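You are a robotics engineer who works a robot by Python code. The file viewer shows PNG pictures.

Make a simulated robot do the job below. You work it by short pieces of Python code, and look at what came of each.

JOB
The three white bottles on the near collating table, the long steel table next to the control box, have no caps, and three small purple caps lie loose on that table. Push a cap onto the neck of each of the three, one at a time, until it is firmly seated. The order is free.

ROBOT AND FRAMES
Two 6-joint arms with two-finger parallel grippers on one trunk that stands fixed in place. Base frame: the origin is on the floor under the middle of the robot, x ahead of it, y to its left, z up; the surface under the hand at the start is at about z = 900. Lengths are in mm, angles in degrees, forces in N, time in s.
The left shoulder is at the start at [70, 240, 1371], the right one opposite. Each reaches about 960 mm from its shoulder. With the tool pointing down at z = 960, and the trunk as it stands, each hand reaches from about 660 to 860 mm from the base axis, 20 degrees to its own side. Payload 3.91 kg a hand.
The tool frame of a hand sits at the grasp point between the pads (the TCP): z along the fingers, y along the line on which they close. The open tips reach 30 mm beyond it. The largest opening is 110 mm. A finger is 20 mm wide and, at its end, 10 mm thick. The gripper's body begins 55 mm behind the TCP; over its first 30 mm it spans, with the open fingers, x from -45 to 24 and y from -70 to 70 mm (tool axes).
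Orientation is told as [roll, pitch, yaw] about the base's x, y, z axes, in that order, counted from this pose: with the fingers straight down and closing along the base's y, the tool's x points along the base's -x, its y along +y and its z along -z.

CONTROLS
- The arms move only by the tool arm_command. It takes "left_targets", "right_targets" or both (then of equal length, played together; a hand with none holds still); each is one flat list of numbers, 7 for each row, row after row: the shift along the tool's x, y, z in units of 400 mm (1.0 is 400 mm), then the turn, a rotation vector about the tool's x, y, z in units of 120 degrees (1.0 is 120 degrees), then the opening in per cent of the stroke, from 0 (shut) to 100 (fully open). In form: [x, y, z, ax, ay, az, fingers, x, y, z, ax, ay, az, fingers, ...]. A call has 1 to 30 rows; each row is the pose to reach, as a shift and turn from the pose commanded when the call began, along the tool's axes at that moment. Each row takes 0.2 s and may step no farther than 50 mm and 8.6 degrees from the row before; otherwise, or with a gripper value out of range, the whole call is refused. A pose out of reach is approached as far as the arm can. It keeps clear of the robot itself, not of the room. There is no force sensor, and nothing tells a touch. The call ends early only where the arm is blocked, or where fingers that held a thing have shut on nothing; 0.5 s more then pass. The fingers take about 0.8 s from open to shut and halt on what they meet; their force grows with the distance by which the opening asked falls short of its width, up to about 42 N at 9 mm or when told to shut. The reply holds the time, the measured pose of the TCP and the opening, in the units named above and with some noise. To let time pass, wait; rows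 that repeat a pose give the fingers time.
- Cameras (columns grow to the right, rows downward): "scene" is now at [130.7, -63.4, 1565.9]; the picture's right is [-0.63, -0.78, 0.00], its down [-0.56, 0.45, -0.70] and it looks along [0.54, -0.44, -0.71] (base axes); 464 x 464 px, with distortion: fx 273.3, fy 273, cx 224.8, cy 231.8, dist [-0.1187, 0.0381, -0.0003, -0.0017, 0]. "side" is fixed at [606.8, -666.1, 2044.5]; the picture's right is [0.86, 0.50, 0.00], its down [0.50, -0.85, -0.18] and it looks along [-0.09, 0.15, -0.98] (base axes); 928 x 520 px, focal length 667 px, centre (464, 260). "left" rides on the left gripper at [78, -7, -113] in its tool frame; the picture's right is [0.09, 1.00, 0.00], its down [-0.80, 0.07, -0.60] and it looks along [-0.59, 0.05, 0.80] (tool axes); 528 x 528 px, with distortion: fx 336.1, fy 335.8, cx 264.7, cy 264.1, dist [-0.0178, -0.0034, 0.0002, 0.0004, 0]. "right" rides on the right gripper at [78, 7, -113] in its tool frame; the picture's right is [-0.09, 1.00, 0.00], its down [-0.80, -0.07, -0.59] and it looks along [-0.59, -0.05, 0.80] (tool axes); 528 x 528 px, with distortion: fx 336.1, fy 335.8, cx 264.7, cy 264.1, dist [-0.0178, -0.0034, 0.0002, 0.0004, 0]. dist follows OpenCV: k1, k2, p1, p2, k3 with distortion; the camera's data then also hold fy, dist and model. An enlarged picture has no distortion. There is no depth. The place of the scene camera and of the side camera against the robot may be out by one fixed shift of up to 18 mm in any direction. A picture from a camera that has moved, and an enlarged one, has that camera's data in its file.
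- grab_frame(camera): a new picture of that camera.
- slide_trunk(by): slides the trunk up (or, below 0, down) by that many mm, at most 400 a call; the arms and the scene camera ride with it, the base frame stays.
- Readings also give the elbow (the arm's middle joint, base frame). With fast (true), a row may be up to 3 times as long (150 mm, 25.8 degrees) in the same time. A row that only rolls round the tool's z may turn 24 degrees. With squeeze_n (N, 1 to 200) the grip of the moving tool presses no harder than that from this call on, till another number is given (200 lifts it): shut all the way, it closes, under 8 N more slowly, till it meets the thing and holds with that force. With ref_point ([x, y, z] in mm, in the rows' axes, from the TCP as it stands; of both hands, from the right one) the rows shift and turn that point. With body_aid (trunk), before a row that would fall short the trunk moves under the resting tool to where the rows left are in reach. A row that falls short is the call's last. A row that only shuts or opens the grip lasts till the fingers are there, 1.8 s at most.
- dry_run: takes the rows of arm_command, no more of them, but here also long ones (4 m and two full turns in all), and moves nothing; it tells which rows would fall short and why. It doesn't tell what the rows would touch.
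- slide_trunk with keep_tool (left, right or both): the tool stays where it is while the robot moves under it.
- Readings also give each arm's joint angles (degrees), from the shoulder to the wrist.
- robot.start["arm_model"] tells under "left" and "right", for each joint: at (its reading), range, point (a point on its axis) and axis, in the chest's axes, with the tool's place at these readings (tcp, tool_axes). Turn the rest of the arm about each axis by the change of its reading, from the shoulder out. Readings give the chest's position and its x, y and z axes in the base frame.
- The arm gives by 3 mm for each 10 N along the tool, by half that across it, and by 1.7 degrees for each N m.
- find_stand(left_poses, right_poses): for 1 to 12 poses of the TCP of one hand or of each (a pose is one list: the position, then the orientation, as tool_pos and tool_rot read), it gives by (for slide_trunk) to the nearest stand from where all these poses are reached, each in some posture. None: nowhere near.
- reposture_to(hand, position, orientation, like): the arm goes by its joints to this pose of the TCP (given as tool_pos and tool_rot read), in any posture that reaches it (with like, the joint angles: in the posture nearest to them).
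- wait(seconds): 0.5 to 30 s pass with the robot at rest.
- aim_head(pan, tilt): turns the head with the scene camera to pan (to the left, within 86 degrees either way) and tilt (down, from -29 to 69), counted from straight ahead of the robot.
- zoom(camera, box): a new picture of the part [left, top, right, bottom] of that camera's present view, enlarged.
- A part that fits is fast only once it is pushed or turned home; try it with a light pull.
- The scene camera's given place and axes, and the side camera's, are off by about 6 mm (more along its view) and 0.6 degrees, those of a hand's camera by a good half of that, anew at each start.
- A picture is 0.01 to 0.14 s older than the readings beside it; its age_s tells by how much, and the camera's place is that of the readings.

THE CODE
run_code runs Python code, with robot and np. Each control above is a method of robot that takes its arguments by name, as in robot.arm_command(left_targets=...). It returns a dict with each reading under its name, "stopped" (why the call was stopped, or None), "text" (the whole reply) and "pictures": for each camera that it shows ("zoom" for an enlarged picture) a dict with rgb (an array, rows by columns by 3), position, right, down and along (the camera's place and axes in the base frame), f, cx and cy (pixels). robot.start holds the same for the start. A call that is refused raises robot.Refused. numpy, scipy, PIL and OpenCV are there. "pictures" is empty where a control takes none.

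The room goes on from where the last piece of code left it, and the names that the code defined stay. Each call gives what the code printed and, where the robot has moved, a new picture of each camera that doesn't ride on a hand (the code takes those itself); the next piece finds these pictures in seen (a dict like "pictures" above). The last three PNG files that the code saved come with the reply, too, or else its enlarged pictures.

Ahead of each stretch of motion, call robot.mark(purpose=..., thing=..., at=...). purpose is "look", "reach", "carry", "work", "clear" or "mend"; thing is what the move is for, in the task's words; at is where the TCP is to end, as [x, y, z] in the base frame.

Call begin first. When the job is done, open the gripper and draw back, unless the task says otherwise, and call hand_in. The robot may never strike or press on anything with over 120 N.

Request:
begin()

```text
The code runs in /workdir/runs/start0.
time_s: 0.0
left_tool_pos: [724.3, 239.2, 960.6]
left_tool_rot: [0.0, 0.0, 0.0]
left_opening: 110.1
left_joint angles: [43.5, 0.1, 0.0, 60.3, 0.1, -103.7, 0.0]
left_elbow: [366.8, 238.8, 1084.9]
right_tool_pos: [424.5, -472.1, 1252.4]
right_tool_rot: [0.2, 0.0, 0.0]
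right_opening: 109.9
right_joint angles: [-4.0, 113.3, 0.0, 119.3, -71.4, 75.2, -152.3]
right_elbow: [100.5, -617.0, 1530.9]
trunk travel left (down, up): [-866.0, 74.0]
chest position: [3.9, -2.3, 1369.7]
chest axes: [[1.0, -0.0002, -0.0029], [0.0002, 1.0, 0.0013], [0.0029, -0.0013, 1.0]]
head pan, tilt: [-38.8, 45.4]
at 0 s; pictures: scene, side
```

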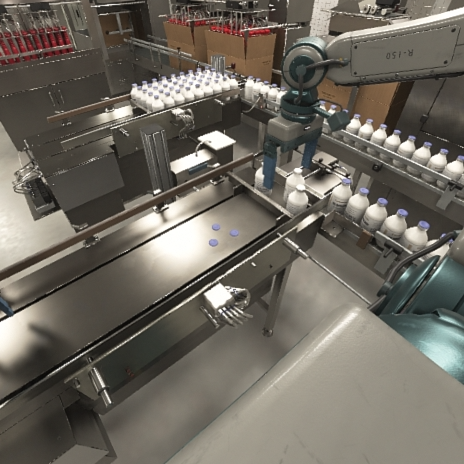

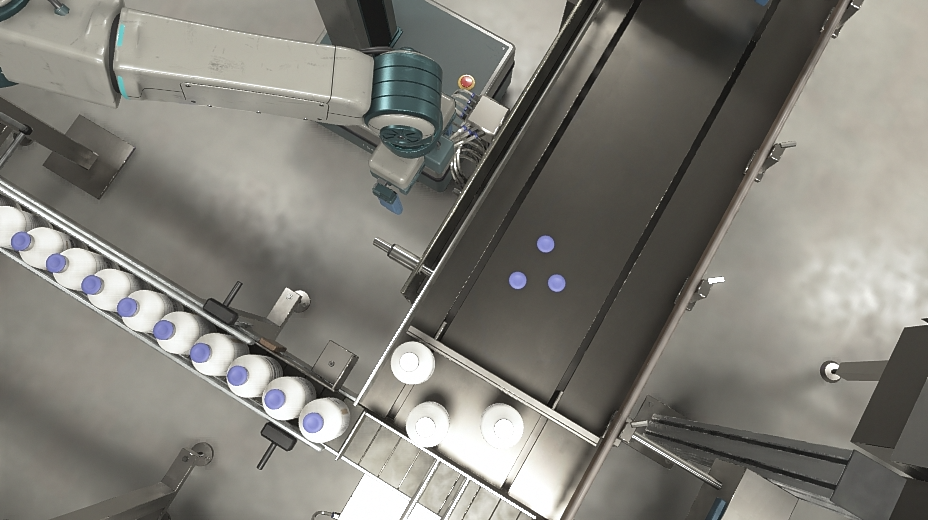

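```python
from PIL import Image
import json
print(robot.start.keys())
for k,v in robot.start['pictures'].items():
    print(k,{a:b for a,b in v.items() if a!='rgb'})
print(robot.start['arm_model'])
def sv(p,name):
    Image.fromarray(np.asarray(p['rgb']).astype(np.uint8)).save(name)
def info(p): return {a:b for a,b in p.items() if a!='rgb'}
z1=robot.zoom(camera='side',box=[490,215,590,315])['pictures']['zoom']; sv(z1,'z1.png'); print(info(z1),z1['rgb'].shape)
z2=robot.zoom(camera='side',box=[375,315,545,485])['pictures']['zoom']; sv(z2,'z2.png'); print(info(z2))
z3=robot.zoom(camera='scene',box=[195,140,325,270])['pictures']['zoom']; sv(z3,'z3.png'); print(info(z3))
```

```text
dict_keys(['stopped', 'text', 'time_s', 'left_tool_pos', 'left_tool_rot', 'left_opening', 'left_joint angles', 'left_elbow', 'right_tool_pos', 'right_tool_rot', 'right_opening', 'right_joint angles', 'right_elbow', 'trunk travel left (down, up)', 'chest position', 'chest axes', 'head pan, tilt', 'pictures', 'arm_model'])
scene {'position': array([ 130.7,  -63.4, 1565.9]), 'right': array([-0.6267, -0.7793,  0.0008]), 'down': array([-0.5572,  0.4474, -0.6995]), 'along': array([ 0.5447, -0.4388, -0.7146]), 'f': 273.3, 'cx': 224.8, 'cy': 231.8, 'fy': 273.0, 'dist': array([-0.1187,  0.0381, -0.0003, -0.0017,  0.    ]), 'model': 'radial', 'age_s': 0.02}
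right {'position': array([ 346.8, -465.7, 1366.7]), 'right': array([0.089 , 0.996 , 0.0017]), 'down': array([ 0.8018, -0.0727,  0.5932]), 'along': array([ 0.591 , -0.0515, -0.8051]), 'f': 336.1, 'cx': 264.7, 'cy': 264.1, 'fy': 335.8, 'dist': array([-0.0178, -0.0034,  0.0002,  0.0004,  0.    ]), 'model': 'radial', 'age_s': 0.047}
left {'position': array([ 645.3,  232.9, 1075.1]), 'right': array([-8.97e-02,  9.96e-01,  7.00e-04]), 'down': array([0.8011, 0.0717, 0.5942]), 'along': array([ 0.5917,  0.0538, -0.8044]), 'f': 336.1, 'cx': 264.7, 'cy': 264.1, 'fy': 335.8, 'dist': array([-0.0178, -0.0034,  0.0002,  0.0004,  0.    ]), 'model': 'radial', 'age_s': 0.04}
side {'position': array([ 606.8, -666.1, 2044.5]), 'right': array([0.8633, 0.5047, 0.    ]), 'down': array([ 0.4967, -0.8496, -0.1775]), 'along': array([-0.0896,  0.1532, -0.9841]), 'f': 667.4, 'cx': 464.0, 'cy': 260.0, 'age_s': 0.093}
{'left': {'at': [43.47, 0.06, 0.0, 60.3, 0.08, -103.66, 0.04], 'range': [[-66.0, 170.0], [-23.0, 147.0], [0.0, 0.0], [2.0, 144.0], [-164.0, 164.0], [-115.0, 115.0], [-172.0, 172.0]], 'point': [[66.0, 167.6, 0.7], [66.0, 241.8, 0.6], [150.9, 241.8, -88.4], [363.4, 241.9, -282.3], [480.0, 242.0, -274.0], [717.6, 242.2, -215.0], [717.9, 242.0, -270.0]], 'axis': [[0.0, -1.0, 0.0013], [0.7237, 0.0009, 0.6902], [0.0, 0.0, 0.0], [0.0007, -1.0, 0.0006], [-0.9706, -0.0008, -0.2409], [0.0003, -1.0, 0.002], [-0.0048, 0.002, 1.0]], 'slides': [False, False, False, False, False, False, False], 'tcp': [718.6, 241.8, -405.0], 'tool_axes': [[-1.0, -0.001, -0.0048], [-0.001, 1.0, -0.002], [0.0048, -0.002, -1.0]]}, 'right': {'at': [-4.02, 113.29, 0.0, 119.3, -71.41, 75.17, -152.28], 'range': [[-66.0, 170.0], [-23.0, 147.0], [0.0, 0.0], [2.0, 144.0], [-164.0, 164.0], [-115.0, 115.0], [-172.0, 172.0]], 'point':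 [[66.0, -164.0, 1.1], [66.0, -238.2, 1.2], [69.3, -351.1, 49.9], [96.8, -614.5, 162.1], [205.8, -578.8, 139.3], [415.6, -468.9, 77.5], [415.9, -469.0, 22.5]], 'axis': [[0.0, -1.0, 0.0013], [-0.9977, 0.0001, 0.0672], [0.0, 0.0, 0.0], [0.0617, 0.3966, 0.9159], [0.8571, 0.4491, -0.2522], [-0.4651, 0.8853, -0.0039], [0.0051, -0.0017, -1.0]], 'slides': [False, False, False, False, False, False, False], 'tcp': [416.6, -469.2, -112.5], 'tool_axes': [[-1.0, 0.0001, -0.0051], [0.0001, 1.0, -0.0017], [0.0051, -0.0017, -1.0]]}}
{'position': array([ 606.8, -666.1, 2044.5]), 'right': array([0.8633, 0.5047, 0.    ]), 'down': array([ 0.4967, -0.8496, -0.1775]), 'along': array([-0.0896,  0.1532, -0.9841]), 'f': 3470.7, 'cx': 68.8, 'cy': 234.0, 'age_s': 0.093} (520, 928, 3)
{'position': array([ 606.8, -666.1, 2044.5]), 'right': array([0.8633, 0.5047, 0.    ]), 'down': array([ 0.4967, -0.8496, -0.1775]), 'along': array([-0.0896,  0.1532, -0.9841]), 'f': 2041.6, 'cx': 476.2, 'cy': -168.2, 'age_s': 0.093}
{'position': array([ 130.7,  -63.4, 1565.9]), 'right': array([-0.6267, -0.7793,  0.0008]), 'down': array([-0.5572,  0.4474, -0.6995]), 'along': array([ 0.5447, -0.4388, -0.7146]), 'f': 948.2, 'cx': 104.8, 'cy': 328.4, 'age_s': 0.02}
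at 0 s; pictures: z1.png, z2.png, z3.png
```

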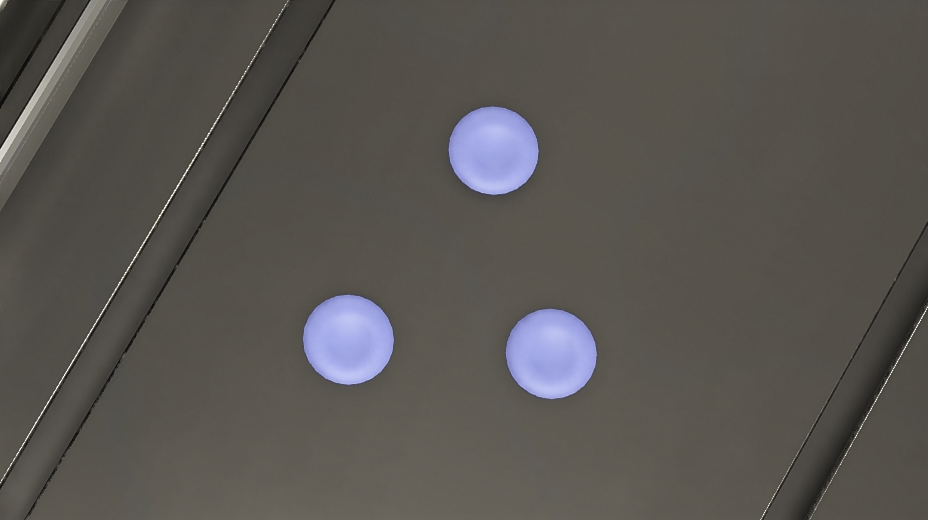

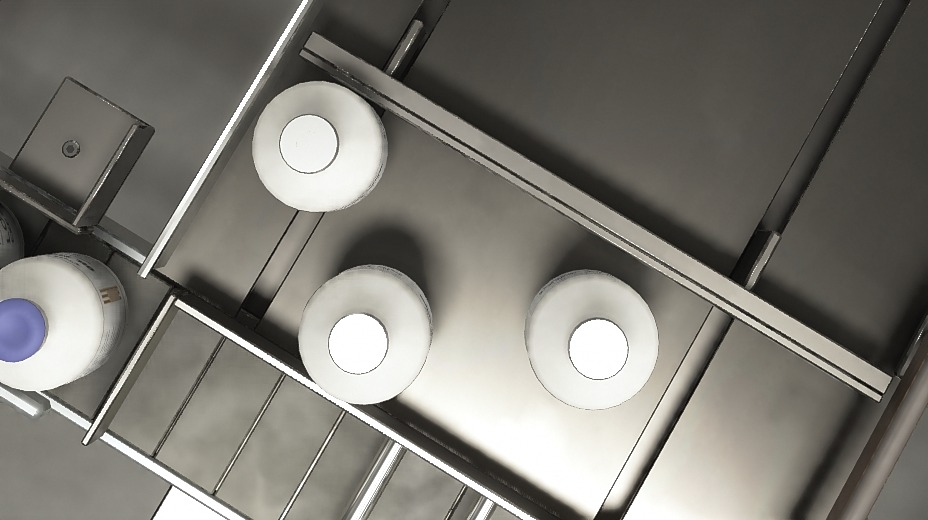

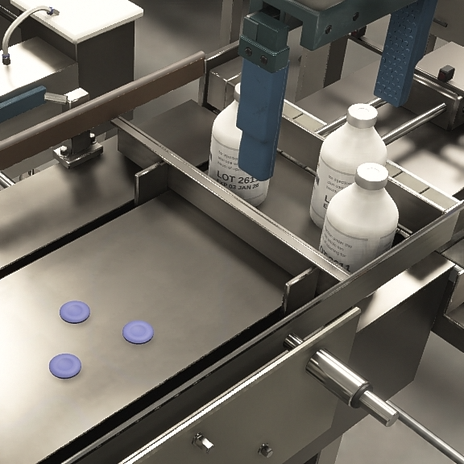

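```python
z4=robot.zoom(camera='scene',box=[200,212,248,260])['pictures']['zoom']; sv(z4,'z4.png'); print(info(z4))
z5=robot.zoom(camera='scene',box=[272,155,362,245])['pictures']['zoom']; sv(z5,'z5.png'); print(info(z5))
r0=robot.grab_frame(camera='right')['pictures']['right']; sv(r0,'r0.png'); print(info(r0))
```

```text
{'position': array([ 130.7,  -63.4, 1565.9]), 'right': array([-0.6267, -0.7793,  0.0008]), 'down': array([-0.5572,  0.4474, -0.6995]), 'along': array([ 0.5447, -0.4388, -0.7146]), 'f': 2634.7, 'cx': 239.5, 'cy': 191.2, 'age_s': 0.02}
{'position': array([ 130.7,  -63.4, 1565.9]), 'right': array([-0.6267, -0.7793,  0.0008]), 'down': array([-0.5572,  0.4474, -0.6995]), 'along': array([ 0.5447, -0.4388, -0.7146]), 'f': 1326.3, 'cx': -230.1, 'cy': 393.0, 'age_s': 0.02}
{'position': array([ 346.8, -465.7, 1366.7]), 'right': array([0.089 , 0.996 , 0.0017]), 'down': array([ 0.8018, -0.0727,  0.5932]), 'along': array([ 0.591 , -0.0515, -0.8051]), 'f': 336.1, 'cx': 264.7, 'cy': 264.1, 'fy': 335.8, 'dist': array([-0.0178, -0.0034,  0.0002,  0.0004,  0.    ]), 'model': 'radial', 'age_s': 0.047}
at 0 s; pictures: z4.png, z5.png, r0.png
```

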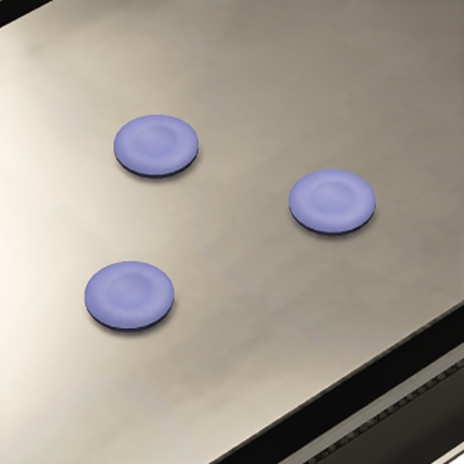

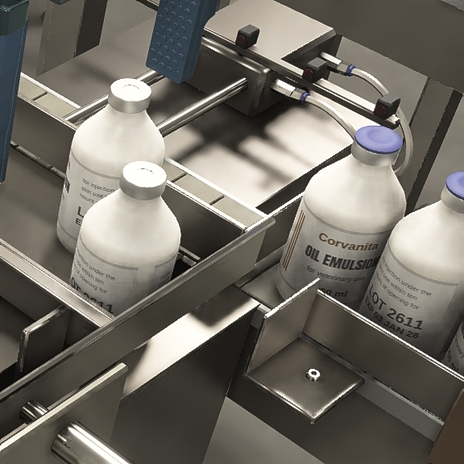

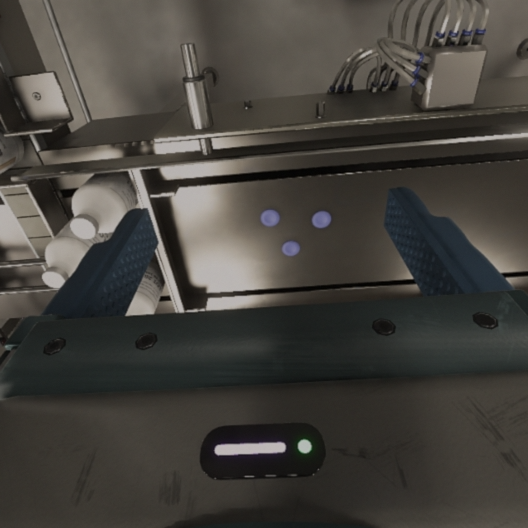

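```python
z6=robot.zoom(camera='scene',box=[325,165,385,225])['pictures']['zoom']; print(info(z6))
z7=robot.zoom(camera='scene',box=[280,160,320,200])['pictures']['zoom']; print(info(z7))
Image.fromarray(np.hstack([z6['rgb'],z7['rgb']])).resize((1856,928),Image.LANCZOS).save('z6.png')
z8=robot.zoom(camera='right',box=[250,185,340,275])['pictures']['zoom']; sv(z8,'z8.png'); print(info(z8))
z9=robot.zoom(camera='right',box=[25,165,165,305])['pictures']['zoom']; sv(z9,'z9.png'); print(info(z9))
```

```text
{'position': array([ 130.7,  -63.4, 1565.9]), 'right': array([-0.6267, -0.7793,  0.0008]), 'down': array([-0.5572,  0.4474, -0.6995]), 'along': array([ 0.5447, -0.4388, -0.7146]), 'f': 1912.4, 'cx': -714.0, 'cy': 501.5, 'age_s': 0.02}
{'position': array([ 130.7,  -63.4, 1565.9]), 'right': array([-0.6267, -0.7793,  0.0008]), 'down': array([-0.5572,  0.4474, -0.6995]), 'along': array([ 0.5447, -0.4388, -0.7146]), 'f': 3025.2, 'cx': -616.0, 'cy': 816.5, 'age_s': 0.02}
{'position': array([ 346.8, -465.7, 1366.7]), 'right': array([0.089 , 0.996 , 0.0017]), 'down': array([ 0.8018, -0.0727,  0.5932]), 'along': array([ 0.591 , -0.0515, -0.8051]), 'f': 1966.2, 'cx': 86.5, 'cy': 464.1, 'age_s': 0.047}
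{'position': array([ 346.8, -465.7, 1366.7]), 'right': array([0.089 , 0.996 , 0.0017]), 'down': array([ 0.8018, -0.0727,  0.5932]), 'along': array([ 0.591 , -0.0515, -0.8051]), 'f': 1240.8, 'cx': 896.7, 'cy': 373.0, 'age_s': 0.047}
at 0 s; pictures: z6.png, z8.png, z9.png
```

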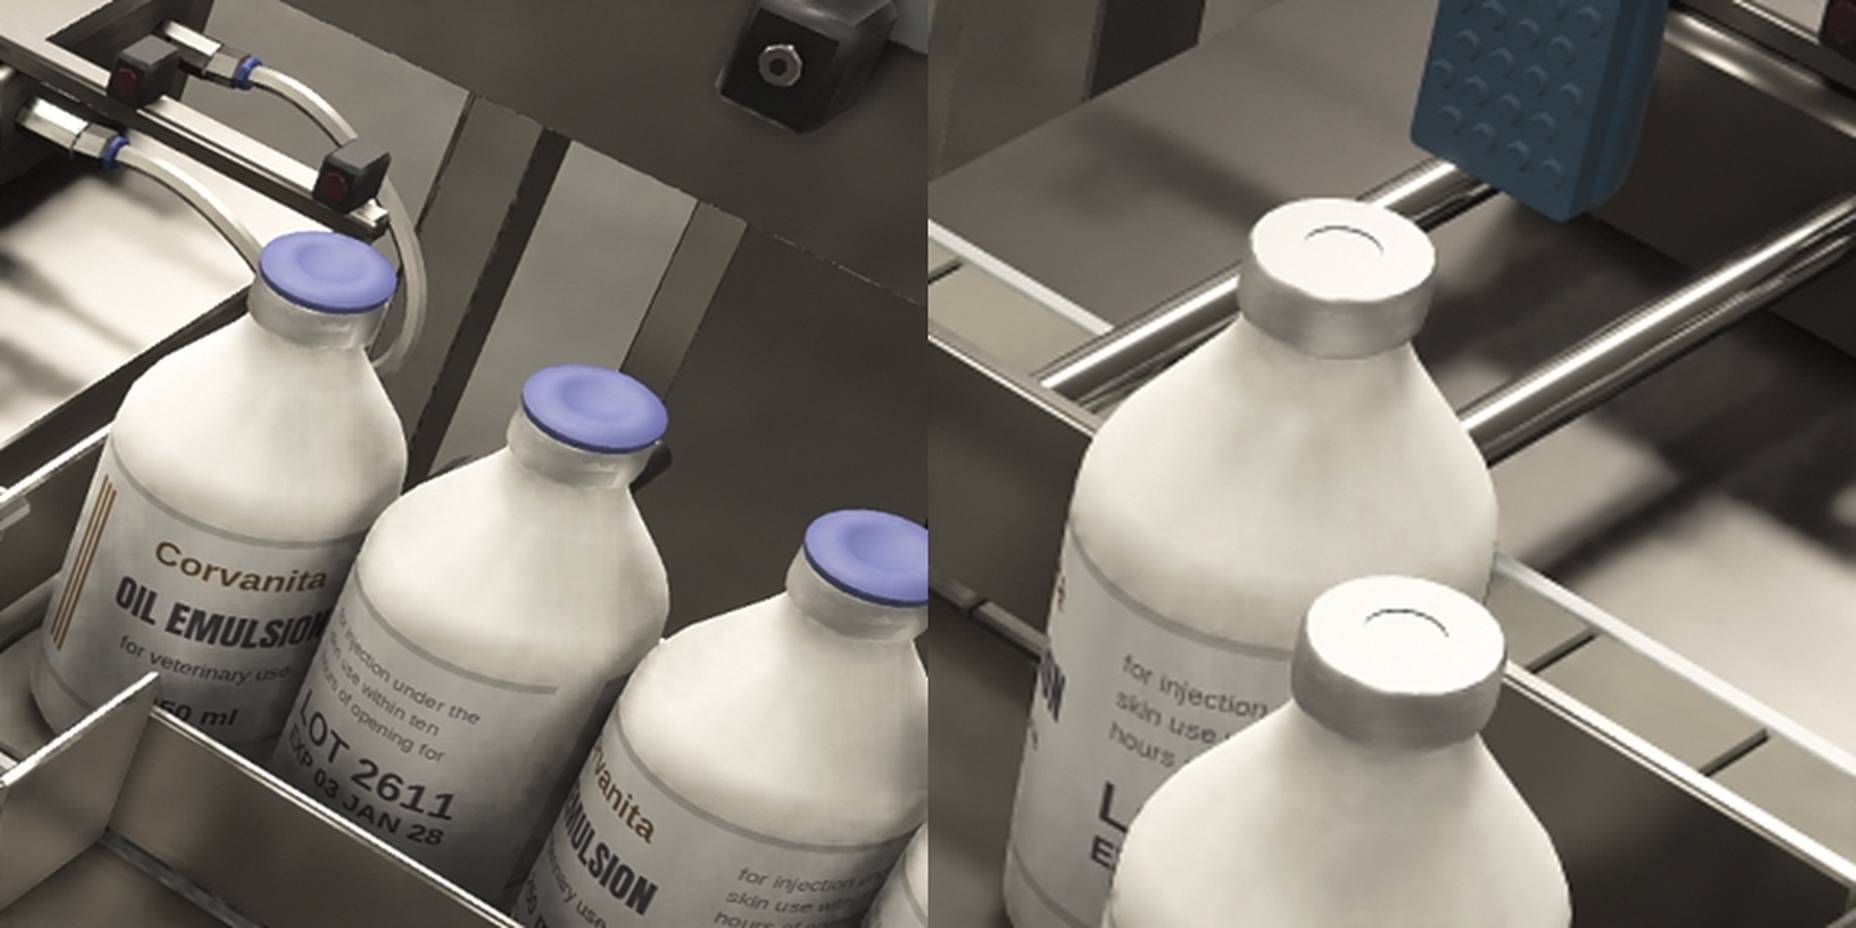

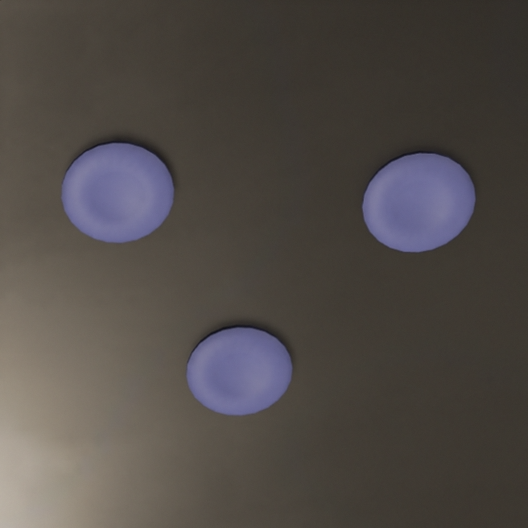

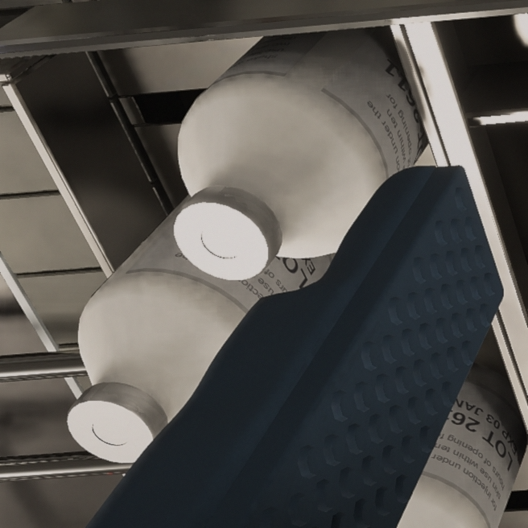

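```python
import cv2
from scipy.spatial.transform import Rotation as Rot
from scipy.optimize import least_squares
np.set_printoptions(precision=2,suppress=True,linewidth=160)
def ray(p,u,v):
    if 'dist' in p:
        K=np.array([[p['f'],0,p['cx']],[0,p.get('fy',p['f']),p['cy']],[0,0,1]])
        x,y=cv2.undistortPoints(np.array([[[u,v]]],float),K,np.array(p['dist'],float))[0,0]
    else:
        x,y=(u-p['cx'])/p['f'],(v-p['cy'])/p['f']
    d=x*np.array(p['right'])+y*np.array(p['down'])+np.array(p['along'])
    return np.array(p['position'],float),d/np.linalg.norm(d)
def onz(p,u,v,z):
    o,d=ray(p,u,v); return o+d*(z-o[2])/d[2]
def proj(p,X):
    X=np.atleast_2d(X)-p['position']
    x=X@p['right']/(X@p['along']); y=X@p['down']/(X@p['along'])
    if 'dist' in p:
        k1,k2,p1,p2,k3=p['dist']; r2=x*x+y*y; s=1+k1*r2+k2*r2*r2
        x,y=x*s+2*p1*x*y+p2*(r2+2*x*x), y*s+p1*(r2+2*y*y)+2*p2*x*y
    return np.stack([p['cx']+p['f']*x,p['cy']+p.get('fy',p['f'])*y],-1)
def tri(rays):
    A=np.zeros((3,3));b=np.zeros(3)
    for o,d in rays:
        M=np.eye(3)-np.outer(d,d);A+=M;b+=M@o
    X=np.linalg.solve(A,b)
    return X,[np.linalg.norm(np.cross(X-o,d)) for o,d in rays]
def purple(p,th=25):
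    a=p['rgb'].astype(int); m=((a[...,2]-(a[...,0]+a[...,1])/2)>th)&(a[...,0]>a[...,1]-14)
    cs,_=cv2.findContours(m.astype(np.uint8),cv2.RETR_EXTERNAL,cv2.CHAIN_APPROX_NONE)
    return [(cv2.fitEllipse(c),c[:,0]) for c in cs if cv2.contourArea(c)>300]
for n,p in [('side',z1),('scene',z4),('right',z8)]:
    for e,c in purple(p,18):
        P=np.array([onz(p,u,v,903) for u,v in c]); ce=cv2.fitEllipse(P[:,:2].astype(np.float32))
        print(n,np.round(e[0],1),np.round(e[1],1),np.round(ce[0],1),np.round(ce[1],1))
caps={'A':[(z1,348.5,339.5),(z4,332,200),(z8,118,192)],'B':[(z1,551,353.5),(z4,156,145),(z8,239.5,371)],'C':[(z1,493.5,150.5),(z4,129,295),(z8,419,202)]}
for k,v in caps.items():
    print(k,tri([ray(*a) for a in v]),tri([ray(*a) for a in v[:2]]),tri([ray(*a) for a in v[1:]]),tri([ray(*a) for a in v[::2]]))
necks={'1':[(z2,308.5,143.5),(z7,(1406-928)/2,635/2),(z9,221,241)],'2':[(z2,357.5,343.5),(z7,(1343-928)/2,249/2),(z9,110,430)]}
for k,v in necks.items():
    print(k,tri([ray(*a) for a in v]),tri([ray(*a) for a in v[:2]]),tri([ray(*a) for a in v[1:]]),tri([ray(*a) for a in v[::2]]))
```

```text
side [550.7 353.4] [89.6 91.7] [ 661.4 -442.4] [30.2 30.3]
side [347.9 339.3] [89.9 91.2] [ 600.9 -472.3] [30.2 30.3]
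side [493.  150.3] [88.2 90.5] [ 611.4 -391.8] [30.2 30.4]
scene [128.8 294.9] [67.8 88.9] [ 621.3 -410.5] [30.1 31. ]
scene [331.7 201. ] [63.8 86.4] [ 612.1 -492.8] [30.3 31.2]
scene [155.6 144.8] [60.6 84.1] [ 673.1 -461.7] [30.1 31. ]
right [238.9 370.7] [ 87.1 104.9] [ 658.6 -449.5] [29.6 29.7]
right [418.3 202. ] [ 96.7 113.5] [ 608.9 -399.5] [29.7 29.8]
right [117.2 192.1] [ 99.3 111.5] [ 598.7 -479.2] [29.6 29.8]
A (array([ 596.87, -478.11,  919.64]), [np.float64(5.273239218157753), np.float64(3.8698501027399597), np.float64(6.567876818117629)]) (array([ 599.18, -477.71,  924.17]), [np.float64(2.7547039175286474), np.float64(2.7547039175287042)]) (array([ 589.98, -477.34,  926.99]), [np.float64(4.130954511082142), np.float64(4.130954511081953)]) (array([ 599.91, -475.69,  903.11]), [np.float64(3.5971176754319742), np.float64(3.5971176754318797)])
B (array([ 656.93, -448.77,  917.34]), [np.float64(5.201519234032537), np.float64(4.2096986726577255), np.float64(6.771705061573606)]) (array([ 658.67, -448.15,  922.92]), [np.float64(2.6002616086374783), np.float64(2.600261608637473)]) (array([ 650.67, -449.05,  922.82]), [np.float64(4.653453226372566), np.float64(4.653453226372518)]) (array([ 660.62, -445.77,  901.88]), [np.float64(3.6552453881746567), np.float64(3.655245388174742)])
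C (array([ 607.59, -399.38,  917.27]), [np.float64(5.576349470367307), np.float64(3.4952652166748144), np.float64(6.260039330994484)]) (array([ 609.38, -398.6 ,  922.14]), [np.float64(2.958001910906959), np.float64(2.9580019109070372)]) (array([ 602.87, -400.72,  921.14]), [np.float64(3.9647850345804083), np.float64(3.9647850345804074)]) (array([ 610.94, -395.22,  900.97]), [np.float64(3.7926483291376227), np.float64(3.7926483291375925)])
1 (array([ 520.09, -684.  , 1051.47]), [np.float64(3.5502843733812846), np.float64(5.82584902698616), np.float64(7.294959712057421)]) (array([ 522.53, -684.75, 1056.99]), [np.float64(1.9157575743290691), np.float64(1.915757574329135)]) (array([ 500.52, -658.4 , 1079.9 ]), [np.float64(2.831485117620563), np.float64(2.831485117620553)]) (array([ 520.96, -685.45, 1038.51]), [np.float64(2.171674792424688), np.float64(2.171674792424636)])
2 (array([ 589.07, -752.66, 1050.13]), [np.float64(2.965532487780652), np.float64(7.428747875297541), np.float64(8.67510880567328)]) (array([ 591.03, -752.32, 1058.22]), [np.float64(1.3540037756298475), np.float64(1.354003775629532)]) (array([ 556.07, -710.31, 1089.14]), [np.float64(4.944100846869625), np.float64(4.944100846869786)]) (array([ 590.27, -754.84, 1036.76]), [np.float64(2.1179589591557524), np.float64(2.1179589591553434)])
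at 0 s; pictures: none, as the robot has not moved
```

```python
print(onz(z2,598.5,348.5,1038),onz(z2,308.5,143.5,1038),onz(z2,357.5,343.5,1038))
for yaw,pitch in [(0,0),(-35,0),(-35,-3),(-35,-6),(-35,-10),(0,-6)]:
    poses=[[600,-476,931,0,pitch,yaw],[660,-446,931,0,pitch,yaw],[611,-395,931,0,pitch,yaw],[521,-685,1068,0,pitch,yaw],[590,-755,1068,0,pitch,yaw],[590,-755,1110,0,pitch,yaw]]
    print(yaw,pitch,robot.find_stand(right_poses=poses)['text'])
    print('   +3',robot.find_stand(right_poses=poses+[[694,-698,1068,0,pitch,yaw],[694,-698,1100,0,pitch,yaw]])['text'])
l0=robot.grab_frame(camera='left')['pictures']['left']; sv(l0,'l0.png')
f1=robot.zoom(camera='right',box=[90,190,180,280])['pictures']['zoom']
f2=robot.zoom(camera='right',box=[370,170,460,260])['pictures']['zoom']
Image.fromarray(np.clip(np.hstack([f1['rgb'],f2['rgb']])*2.0,0,255).astype(np.uint8)).resize((2112,1056),Image.LANCZOS).save('f.png')
f3=robot.zoom(camera='scene',box=[250,120,330,200])['pictures']['zoom']; Image.fromarray(f3['rgb']).resize((928,928),Image.LANCZOS).save('f3.png')
```

```text
[ 692.7 -697.  1038. ] [ 522.51 -683.99 1038.  ] [ 591.83 -753.27 1038.  ]
0 0 by: None
   +3 by: None
-35 0 by: None
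   +3 by: None
-35 -3 by: 0.0
   +3 by: None
-35 -6 by: 0.0
   +3 by: None
-35 -10 by: -100.0
   +3 by: None
0 -6 by: -100.0
   +3 by: None
at 0 s; pictures: scene, side, l0.png, f3.png
```

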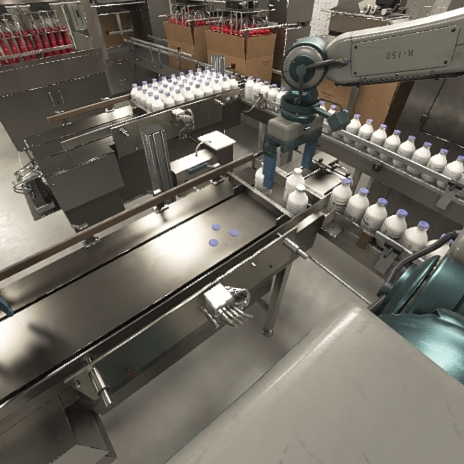

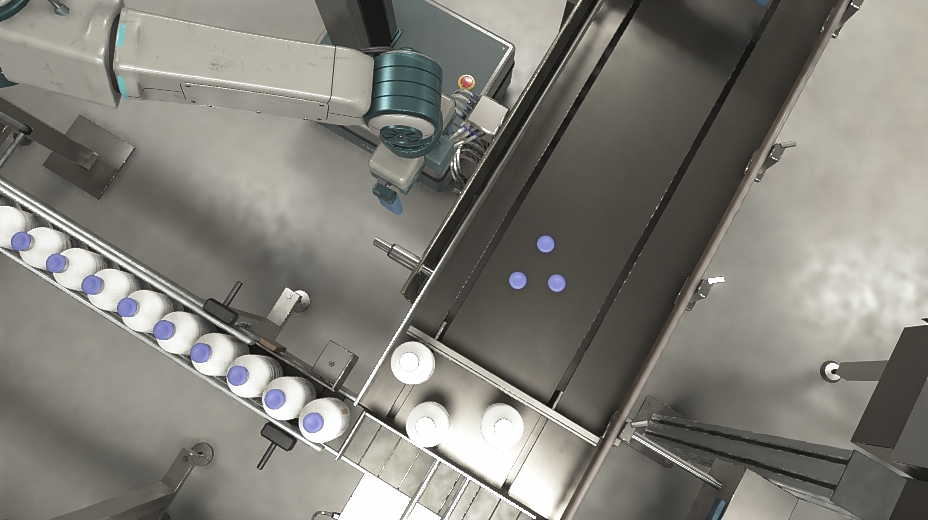

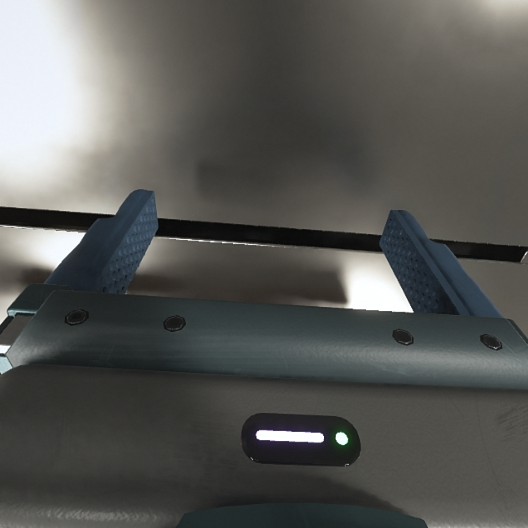

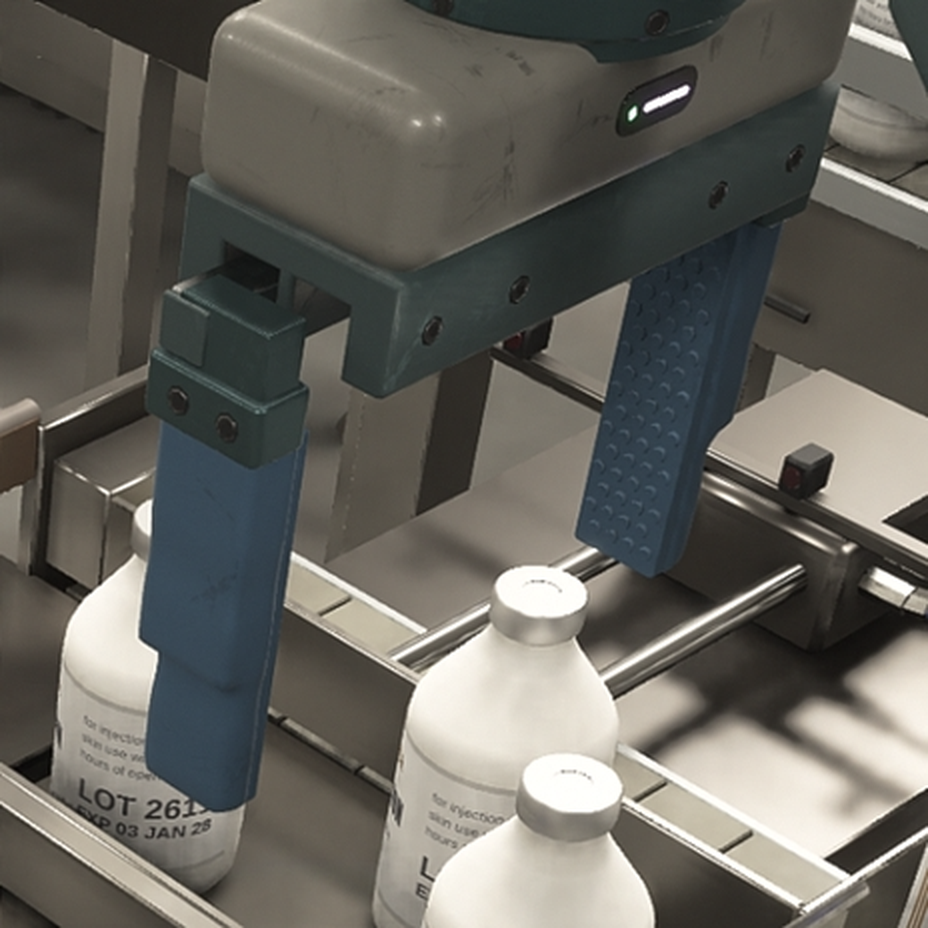

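```python
AM=robot.start['arm_model']['right']
R0=np.diag([-1.,1,-1])
def Rrpy(r): return Rot.from_euler('xyz',r,degrees=True).as_matrix()@R0
def rpyR(R): return Rot.from_matrix(R@R0.T).as_euler('xyz',degrees=True)
CH=np.array(robot.start['chest position']); CA=np.array(robot.start['chest axes']).T
def fk(q,dz=0,ch=None,ca=None):
    p=np.array(AM['tcp'],float); R=np.array(AM['tool_axes'],float).T
    el=np.array(AM['point'][3],float)
    for i in range(6,-1,-1):
        ax=np.array(AM['axis'][i],float)
        if not ax.any(): continue
        M=Rot.from_rotvec(ax/np.linalg.norm(ax)*np.radians(q[i]-AM['at'][i])).as_matrix(); c=np.array(AM['point'][i])
        p=M@(p-c)+c; R=M@R
        if i<3: el=M@(el-c)+c
    ch=CH+[0,0,dz] if ch is None else ch; ca=CA if ca is None else ca
    return ca@p+ch,ca@R,ca@el+ch
q0=np.array(robot.start['right_joint angles'])
print(fk(q0))
idx=[0,1,3,4,5,6]; rg=np.array(AM['range'])[idx]
def ik(p,R,q,dz=0):
    def f(x):
        qq=np.zeros(7);qq[idx]=x; a,b,_=fk(qq,dz)
        return np.r_[a-p,Rot.from_matrix(b@R.T).as_rotvec()*500]
    s=least_squares(f,np.clip(np.array(q)[idx],rg[:,0]+.01,rg[:,1]-.01),bounds=(rg[:,0],rg[:,1]))
    qq=np.zeros(7);qq[idx]=s.x
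    return qq,np.linalg.norm(s.fun)
def follow(p0,r0_,p1,r1,q,dz=0,n=6):
    for t in np.linspace(0,1,n+1)[1:]:
        q,e=ik(np.array(p0)*(1-t)+np.array(p1)*t,Rrpy(np.array(r0_)*(1-t)+np.array(r1)*t),q,dz*t)
    return q,e
P={'A':[600,-476,931],'B':[660,-446,931],'C':[611,-395,931],'1':[521,-685,1068],'2':[590,-755,1068],'3':[692,-699,1068],'3h':[692,-699,1095]}
for dz,r in [(0,[0,0,0]),(-100,[0,0,0]),(-100,[0,-6,-35]),(0,[0,-6,-35])]:
    print(dz,r)
    for k,p in P.items():
        q,e=follow(robot.start['right_tool_pos'],[0,0,0],p,r,q0,dz); print('  ',k,q,round(e,1),fk(q,dz)[2], robot.find_stand(right_poses=[p+r])['text'])
```

```text
(array([ 420.02, -471.47, 1255.54]), array([[-1., -0.,  0.],
       [-0.,  1., -0.],
       [-0., -0., -1.]]), array([ 101. , -617. , 1530.8]))
0 [0, 0, 0]
   A [ -66.    147.      0.     91.41  -40.48   20.81 -172.  ] 69.8 [ 392.02 -463.81 1492.02] by: 0.0
   B [ -66.    147.      0.     90.35  -40.07   19.47 -172.  ] 119.4 [ 392.02 -463.81 1492.02] by: -100.0
   C [ -66.    147.      0.     95.42  -39.84   16.31 -172.  ] 104.5 [ 392.02 -463.81 1492.02] by: 0.0
   1 [ -40.34  115.13    0.     90.7   -71.66   47.6  -172.  ] 77.4 [ 197.71 -611.64 1490.24] by: -100.0
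   2 [ -46.97  121.46    0.     84.18  -66.89   42.06 -172.  ] 150.7 [ 239.81 -590.21 1501.81] by: -100.0
   3 [ -57.27  137.73    0.     78.51  -50.48   35.95 -172.  ] 174.4 [ 335.8  -516.24 1517.67] by: None
   3h [ -54.1   137.07    0.     79.28  -51.1    38.48 -172.  ] 173.6 [ 324.66 -519.74 1530.25] by: None
-100 [0, 0, 0]
   A [ -58.66  147.      0.     92.32  -40.1    28.04 -172.  ] 39.7 [ 373.84 -463.8  1432.2 ] by: 0.0
   B [ -57.59  147.      0.     91.86  -39.53   27.28 -172.  ] 94.0 [ 370.77 -463.8  1437.83] by: -100.0
   C [ -55.9   147.      0.     97.8   -39.08   25.19 -172.  ] 79.6 [ 365.7  -463.8  1446.64] by: 0.0
   1 [ -22.98  110.45    0.     92.56  -74.71   64.46 -172.  ] 75.8 [ 144.08 -624.6  1394.54] by: -100.0
   2 [ -32.58  118.36    0.     86.22  -69.27   55.3  -172.  ] 150.9 [ 191.47 -601.25 1423.77] by: -100.0
   3 [ -45.97  135.89    0.     80.74  -52.07   45.37 -172.  ] 174.6 [ 295.29 -525.88 1460.63] by: None
   3h [ -43.16  135.69    0.     81.07  -52.16   47.89 -172.  ] 176.1 [ 285.01 -526.89 1470.75] by: None
-100 [0, -6, -35]
   A [ -59.96  147.      0.     89.79  -39.89   25.06 -138.98] 14.5 [ 377.43 -463.8  1425.25] by: 0.0
   B [ -60.16  147.      0.     86.06  -31.72   26.18 -147.29] 73.1 [ 377.99 -463.8  1424.15] by: -100.0
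   C [ -55.91  147.      0.     98.75  -48.6    20.71 -128.68] 76.4 [ 365.74 -463.8  1446.57] by: 0.0
   1 [ -33.06  117.56    0.     80.61  -60.71   56.26 -152.86] 0.0 [ 190.   -603.93 1418.52] by: -100.0
   2 [ -52.42  128.28    0.     57.15  -34.38   56.04 -172.  ] 17.8 [ 283.24 -562.34 1409.46] by: -100.0
   3 [ -66.    141.68    0.     43.25  -18.     60.06 -172.  ] 27.3 [ 371.75 -494.73 1382.99] by: None
   3h [ -63.91  141.72    0.     42.51  -18.83   62.64 -172.  ] 25.5 [ 367.6  -494.51 1393.98] by: None
0 [0, -6, -35]
   A [ -66.    147.      0.     90.67  -44.15   17.77 -134.48] 58.1 [ 392.02 -463.81 1492.02] by: 0.0
   B [ -66.    147.      0.     87.12  -32.93   18.88 -145.81] 103.5 [ 392.02 -463.81 1492.02] by: -100.0
   C [ -66.    147.      0.     95.43  -49.24   12.69 -128.64] 100.1 [ 392.02 -463.81 1492.02] by: 0.0
   1 [ -49.66  120.8     0.     78.05  -52.3    41.82 -156.7 ] 0.0 [ 242.73 -592.64 1491.07] by: -100.0
   2 [ -62.84  129.14    0.     58.96  -29.76   45.16 -172.  ] 34.0 [ 309.14 -558.5  1470.76] by: -100.0
   3 [ -66.    138.52    0.     54.83  -20.27   47.25 -172.  ] 61.0 [ 358.52 -512.04 1477.1 ] by: None
   3h [ -66.    139.4     0.     51.97  -19.63   50.45 -172.  ] 48.2 [ 362.27 -507.33 1478.77] by: None
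at 0 s; pictures: scene, side
```

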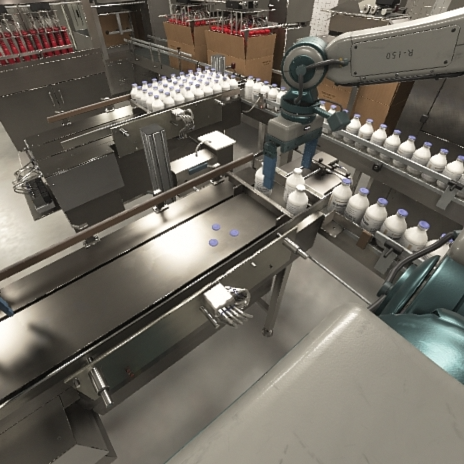

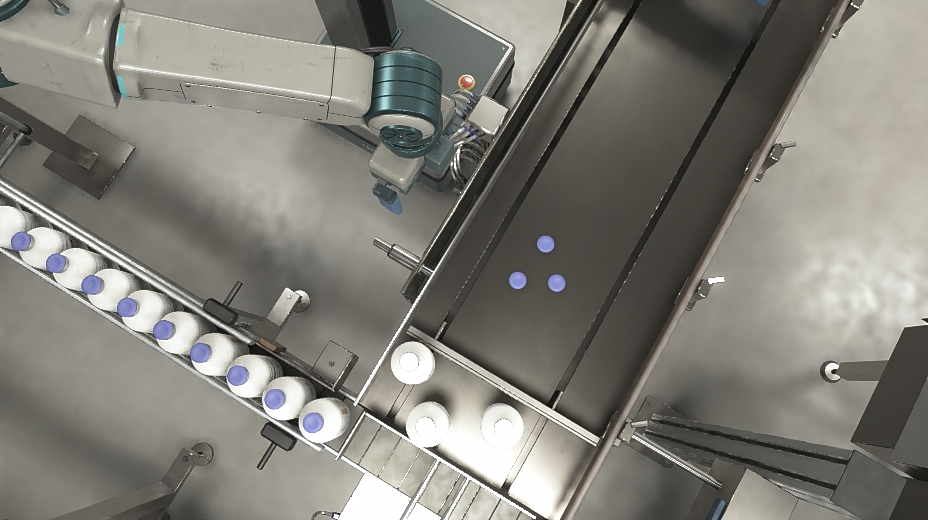

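View /workdir/runs/start0/f.png

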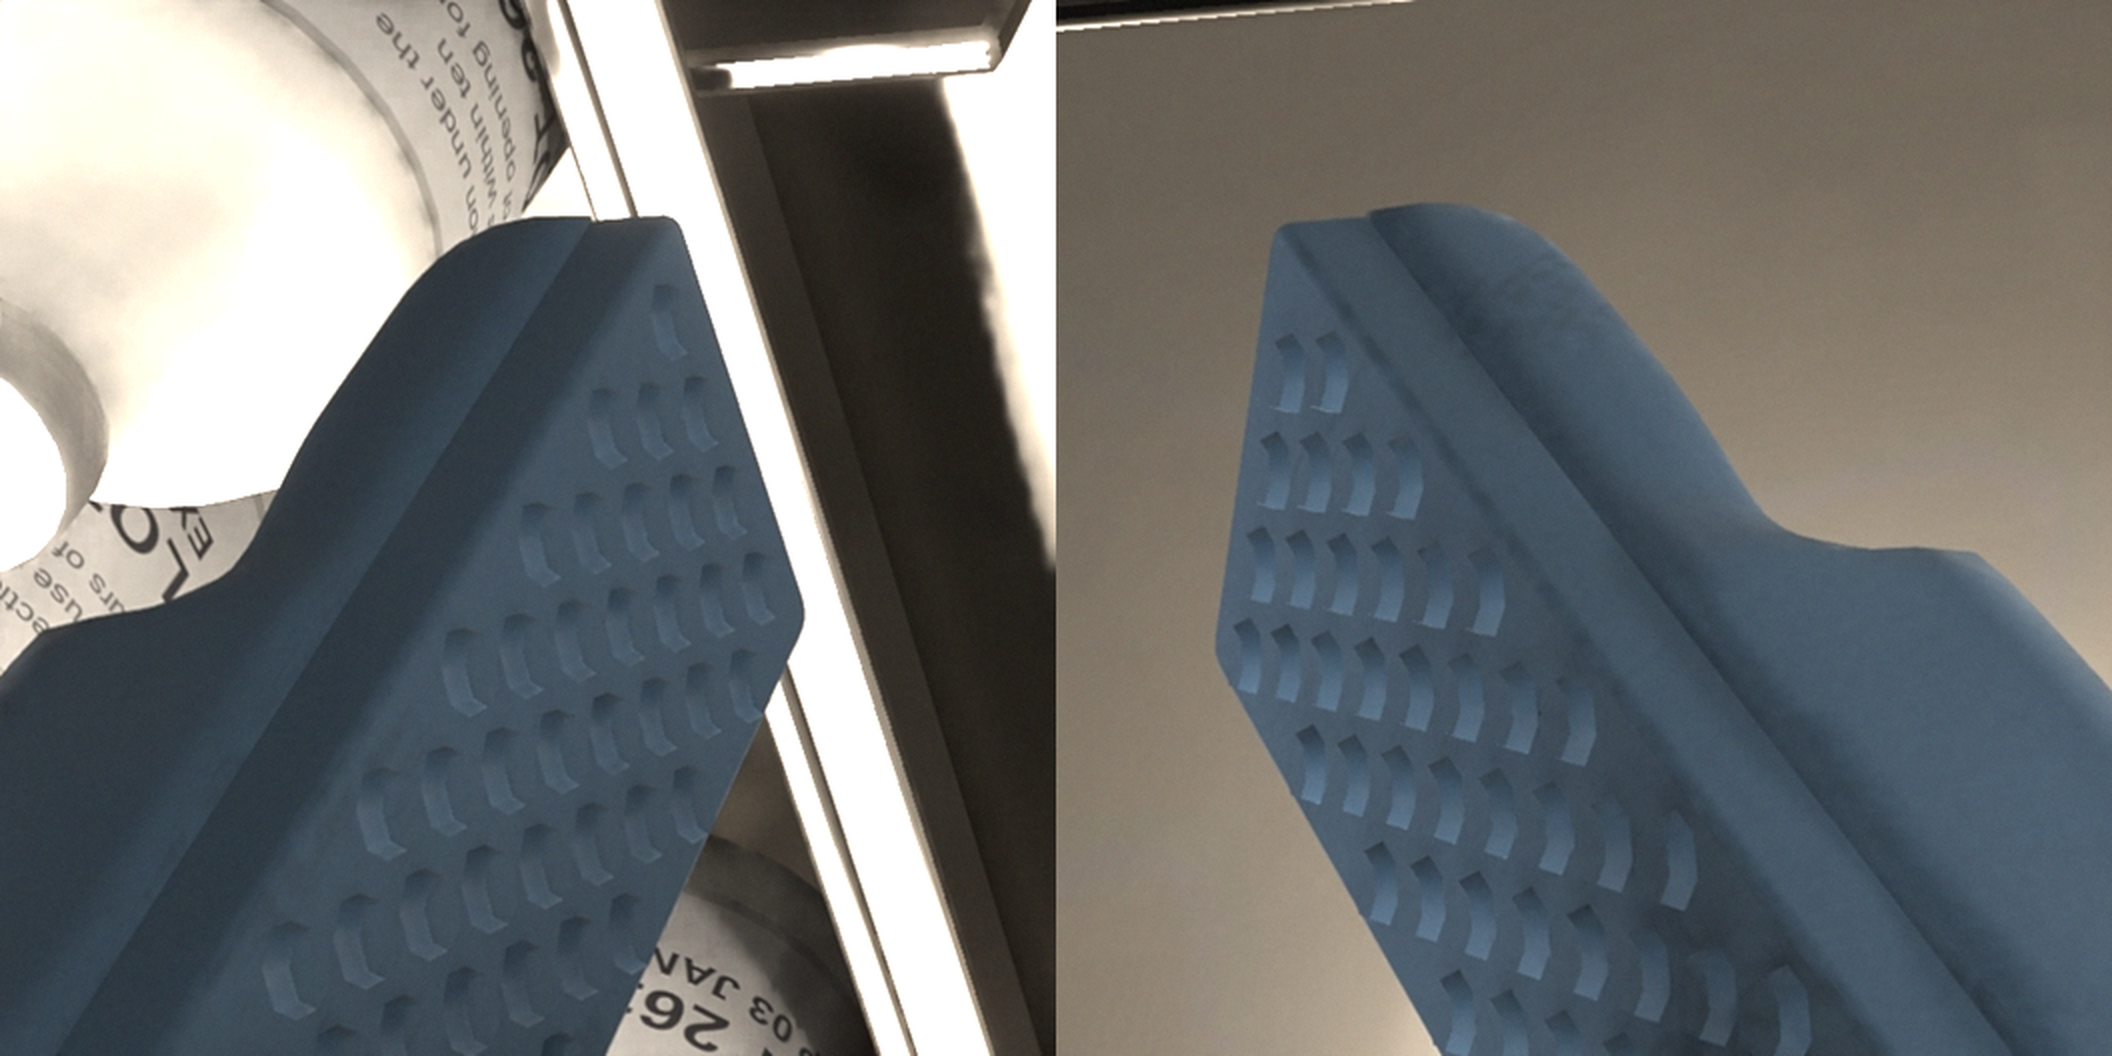

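```python
# fast FK
AX=[np.array(a,float) for a in AM['axis']]; PT=[np.array(a,float) for a in AM['point']]
def rod(a,t):
    a=a/np.linalg.norm(a); K=np.array([[0,-a[2],a[1]],[a[2],0,-a[0]],[-a[1],a[0],0]]); return np.eye(3)+np.sin(t)*K+(1-np.cos(t))*K@K
def fkj(q,dz=0):
    M=CA.copy(); t=CH+[0,0,dz]; axs=[];pts=[]
    for i in idx:
        axs.append(M@AX[i]); pts.append(M@PT[i]+t)
        Q=rod(AX[i],np.radians(q[i]-AM['at'][i])); t=t+M@(PT[i]-Q@PT[i]); M=M@Q
    p=M@np.array(AM['tcp'])+t; R=M@np.array(AM['tool_axes']).T
    axs=np.array(axs);pts=np.array(pts)
    J=np.vstack([np.cross(axs,p-pts).T,axs.T*300])
    return p,R,J,pts
def ik2(p,R,q,dz=0,it=60,lim=True):
    q=np.array(q,float)
    for _ in range(it):
        a,b,J,_p=fkj(q,dz); e=np.r_[p-a,cv2.Rodrigues(R@b.T)[0][:,0]*300]
        n=np.linalg.norm(e)
        if n<0.05: break
        d=J.T@np.linalg.solve(J@J.T+np.eye(6)*(1+min(n,100)*3),e)
        d=np.degrees(d); d*=min(1,25/np.abs(d).max())
        q[idx]+=d
        if lim: q[idx]=np.clip(q[idx],rg[:,0],rg[:,1])
    return q,n
rng=np.random.default_rng(0)
def allik(p,r,dz,N=30):
    out=[]
    for _ in range(N):
        q=np.zeros(7);q[idx]=rng.uniform(rg[:,0],rg[:,1])
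        q,e=ik2(np.array(p,float),Rrpy(r),q,dz)
        if e<0.3 and not any(np.abs(q-o).max()<3 for o in out): out.append(q)
    return sorted(out,key=lambda q:q[1])
import time
t=time.time()
np.set_printoptions(precision=1)
for dz,r in [(-100,[0,0,-35]),(-100,[0,-8,-35]),(-200,[0,-8,-60])]:
    print(dz,r)
    for k,p in P.items():
        print('  ',k,*allik(p,r,dz,20))
print(time.time()-t)
print(np.linalg.norm(PT[3]-PT[1]),np.linalg.norm(PT[5]-PT[3]))
for e in [2,10,15,20,30,40]:
    q=q0.copy();q[3]=e; pts=fkj(q)[3]; print(e,np.linalg.norm(pts[4]-pts[1]))
```

```text
-100 [0, 0, -35]
   A
   B [  39.7   22.7    0.    73.3 -161.1  114.  -152. ] [  39.7   22.7    0.    73.2   18.9 -114.    28. ]
   C
   1 [-37.9 121.    0.   75.6 128.9 -60.4  20.8] [ -37.9  121.     0.    75.7  -51.1   60.4 -159.1]
   2 [  60.    48.4    0.    42.8   23.5 -110.1   -0.8] [-62.7 131.6   0.   42.8 158.2 -67.7  -1.4]
   3
   3h
-100 [0, -8, -35]
   A [  27.7   30.7    0.    89.8   25.8 -110.9   32.9] [  27.7   30.7    0.    89.9 -154.2  110.9 -147.1]
   B [  36.1   22.6    0.    79.5 -164.   109.4 -151.2] [  36.1   22.6    0.    79.5   16.  -109.4   28.8]
   C
   1 [  27.7   63.7    0.    82.2   56.5 -106.8   26. ] [  27.6   63.7    0.    82.2 -123.4  106.8 -154. ] [-31.5 116.3   0.   82.2 115.8 -55.2  29.4] [ -31.4  116.3    0.    82.2  -64.2   55.2 -150.6]
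   2 [  51.7   51.3    0.    53.6   31.2 -105.7    4.4] [-55.  128.7   0.   53.6 149.3 -55.5   4.1]
   3 [ 68.2  38.2   0.   34.9  13.5 -99.    2.9]
   3h [  70.8   38.2    0.    35.    12.1 -101.2    2.4]
-200 [0, -8, -60]
   A
   B
   C
   1 [-22.5 120.3   0.   80.6 116.5 -67.6  53.8] [ -22.5  120.3    0.    80.6  -63.5   67.6 -126.2]
   2 [-46.2 130.9   0.   51.5 142.5 -66.8  32.1] [ -46.2  130.9    0.    51.5  -37.5   66.8 -147.9]
   3 [  80.5   36.6    0.    30.4    2.5 -105.4   24.9] [-64.5 143.4   0.   30.4 160.9 -73.9  29.5] [ -64.5  143.4    0.    30.4  -19.1   73.9 -150.5]
   3h [  84.6   36.2    0.    27.8   -0.1 -106.1   24.1] [-63.6 143.8   0.   27.8 160.8 -77.3  28.9] [ -63.6  143.8    0.    27.8  -19.2   77.3 -151. ]
4.178293704986572
410.4133769749714 360.54120430264277
2 770.4932483057474
10 770.4829607130216
15 768.5775884585092
20 765.2153903195092
30 754.1492387009292
40 737.3698438639063
at 0 s; pictures: none, as the robot has not moved
```

```python
TIP={'A':[600,-476,901],'Ah':[600,-476,1000],'B':[660,-446,901],'Bh':[660,-446,1000],'C':[611,-395,901],'Ch':[611,-395,1000],'mid':[580,-600,1075],'1':[521,-685,1038],'1h':[521,-685,1075],'2':[590,-755,1038],'2h':[590,-755,1075],'3':[692,-699,1028],'3h':[692,-699,1075]}
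for dz,r in [(0,[0,-6,-40]),(0,[0,-6,-55]),(0,[0,-8,-50]),(40,[0,-7,-50])]:
    print(dz,r)
    for k,p in TIP.items():
        p=np.array(p)-30*Rrpy(r)[:,2]
        q,e=ik2(p,Rrpy(r),[40,30,0,70,20,-110,20],dz,lim=False)
        print('  ',k,q,round(e,1))
```

```text
0 [0, -6, -40]
   A [  23.2   27.     0.    81.1   22.1 -100.3   35. ] 0.0
   Ah [  28.3   30.4    0.    89.    26.  -112.7   37.7] 0.0
   B [ 32.1  20.3   0.   70.2  14.2 -98.3  32.4] 0.0
   Bh [  36.7   22.4    0.    78.5   16.1 -111.    33.7] 0.0
   C [  24.    17.5    0.    84.7   13.1 -104.1   37.2] 0.0
   Ch [  29.6   19.7    0.    92.5   15.8 -117.3   38.8] 0.0
   mid [  32.5   46.3    0.    82.5   39.7 -112.2   32.4] 0.0
   1 [ 19.8  59.4   0.   78.9  53.5 -98.7  29.5] 0.0
   1h [  22.5   61.2    0.    80.3   54.9 -102.4   30.2] 0.0
   2 [ 44.6  49.    0.   48.9  32.5 -96.9   9.2] 0.0
   2h [  47.    49.9    0.    50.8   32.  -101.     9.4] 0.0
   3 [ 63.8  36.6   0.   25.4  14.5 -87.7   7.3] 0.0
   3h [ 65.2  37.4   0.   30.2  14.1 -93.8   7.7] 0.0
0 [0, -6, -55]
   A [  23.8   26.3    0.    80.6   20.1 -101.5   49.6] 0.0
   Ah [  28.9   29.5    0.    88.4   23.8 -113.9   51.8] 0.0
   B [ 32.7  19.6   0.   69.5  12.4 -99.1  47.1] 0.0
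   Bh [  37.2   21.6    0.    77.8   14.1 -111.9   48. ] 0.0
   C [  24.6   16.8    0.    84.    11.2 -105.2   51.7] 0.0
   Ch [  30.2   18.9    0.    91.8   13.6 -118.3   52.8] 0.0
   mid [  33.2   45.4    0.    82.2   37.3 -113.5   46.6] 0.0
   1 [  20.8   58.4    0.    78.8   51.1 -100.4   44.2] 0.0
   1h [  23.5   60.1    0.    80.2   52.4 -104.1   44.8] 0.0
   2 [ 45.1  48.4   0.   48.8  30.3 -97.5  24.1] 0.0
   2h [  47.5   49.3    0.    50.7   29.8 -101.5   24.2] 0.0
   3 [ 64.6  36.1   0.   24.3  12.4 -87.6  22.4] 0.0
   3h [ 65.9  36.8   0.   29.4  12.  -93.8  22.8] 0.0
0 [0, -8, -50]
   A [  22.7   26.3    0.    82.2   19.2 -100.1   45.1] 0.0
   Ah [  27.9   29.6    0.    90.1   22.9 -112.6   47.2] 0.0
   B [ 31.5  19.5   0.   71.3  11.5 -98.   42.6] 0.0
   Bh [  36.2   21.6    0.    79.6   13.2 -110.7   43.3] 0.0
   C [  23.6   16.6    0.    85.5    9.9 -103.9   46.9] 0.0
   Ch [  29.2   18.6    0.    93.3   12.3 -117.1   47.7] 0.0
   mid [  31.8   46.     0.    84.1   37.5 -111.8   42.6] 0.0
   1 [ 18.7  59.6   0.   80.7  51.9 -97.8  40.7] 0.0
   1h [  21.3   61.4    0.    82.1   53.5 -101.5   41.3] 0.0
   2 [ 42.7  49.2   0.   51.8  32.  -96.1  20.7] 0.0
   2h [  45.1   50.2    0.    53.7   31.7 -100.2   20.7] 0.0
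   3 [ 60.8  36.5   0.   30.5  14.4 -88.4  18.8] 0.0
   3h [ 62.7  37.3   0.   34.6  13.9 -94.2  19. ] 0.0
40 [0, -7, -50]
   A [ 22.   24.9   0.   77.1  18.5 -95.2  43.8] 0.0
   Ah [  25.8   28.5    0.    86.7   22.3 -108.1   46.3] 0.0
   B [ 31.1  18.7   0.   65.8  11.4 -92.8  41.9] 0.0
   Bh [  34.4   21.     0.    76.    13.4 -106.2   43. ] 0.0
   C [ 22.6  15.9   0.   80.5   9.9 -98.7  46.3] 0.0
   Ch [  27.    18.1    0.    90.    12.3 -112.3   47.6] 0.0
   mid [  29.2   44.7    0.    81.7   36.8 -108.    41.8] 0.0
   1 [ 17.6  56.7   0.   77.6  49.7 -95.1  38.8] 0.0
   1h [ 19.4  59.    0.   79.6  51.8 -98.5  39.9] 0.0
   2 [ 42.   47.6   0.   47.3  31.4 -92.1  19.3] 0.0
   2h [ 43.6  48.8   0.   50.2  31.6 -96.4  19.9] 0.0
   3 [ 63.   35.5   0.   20.7  13.2 -81.6  17.2] 0.0
   3h [ 62.5  36.5   0.   28.7  13.8 -89.1  18.2] 0.0
at 0 s; pictures: none, as the robot has not moved
```

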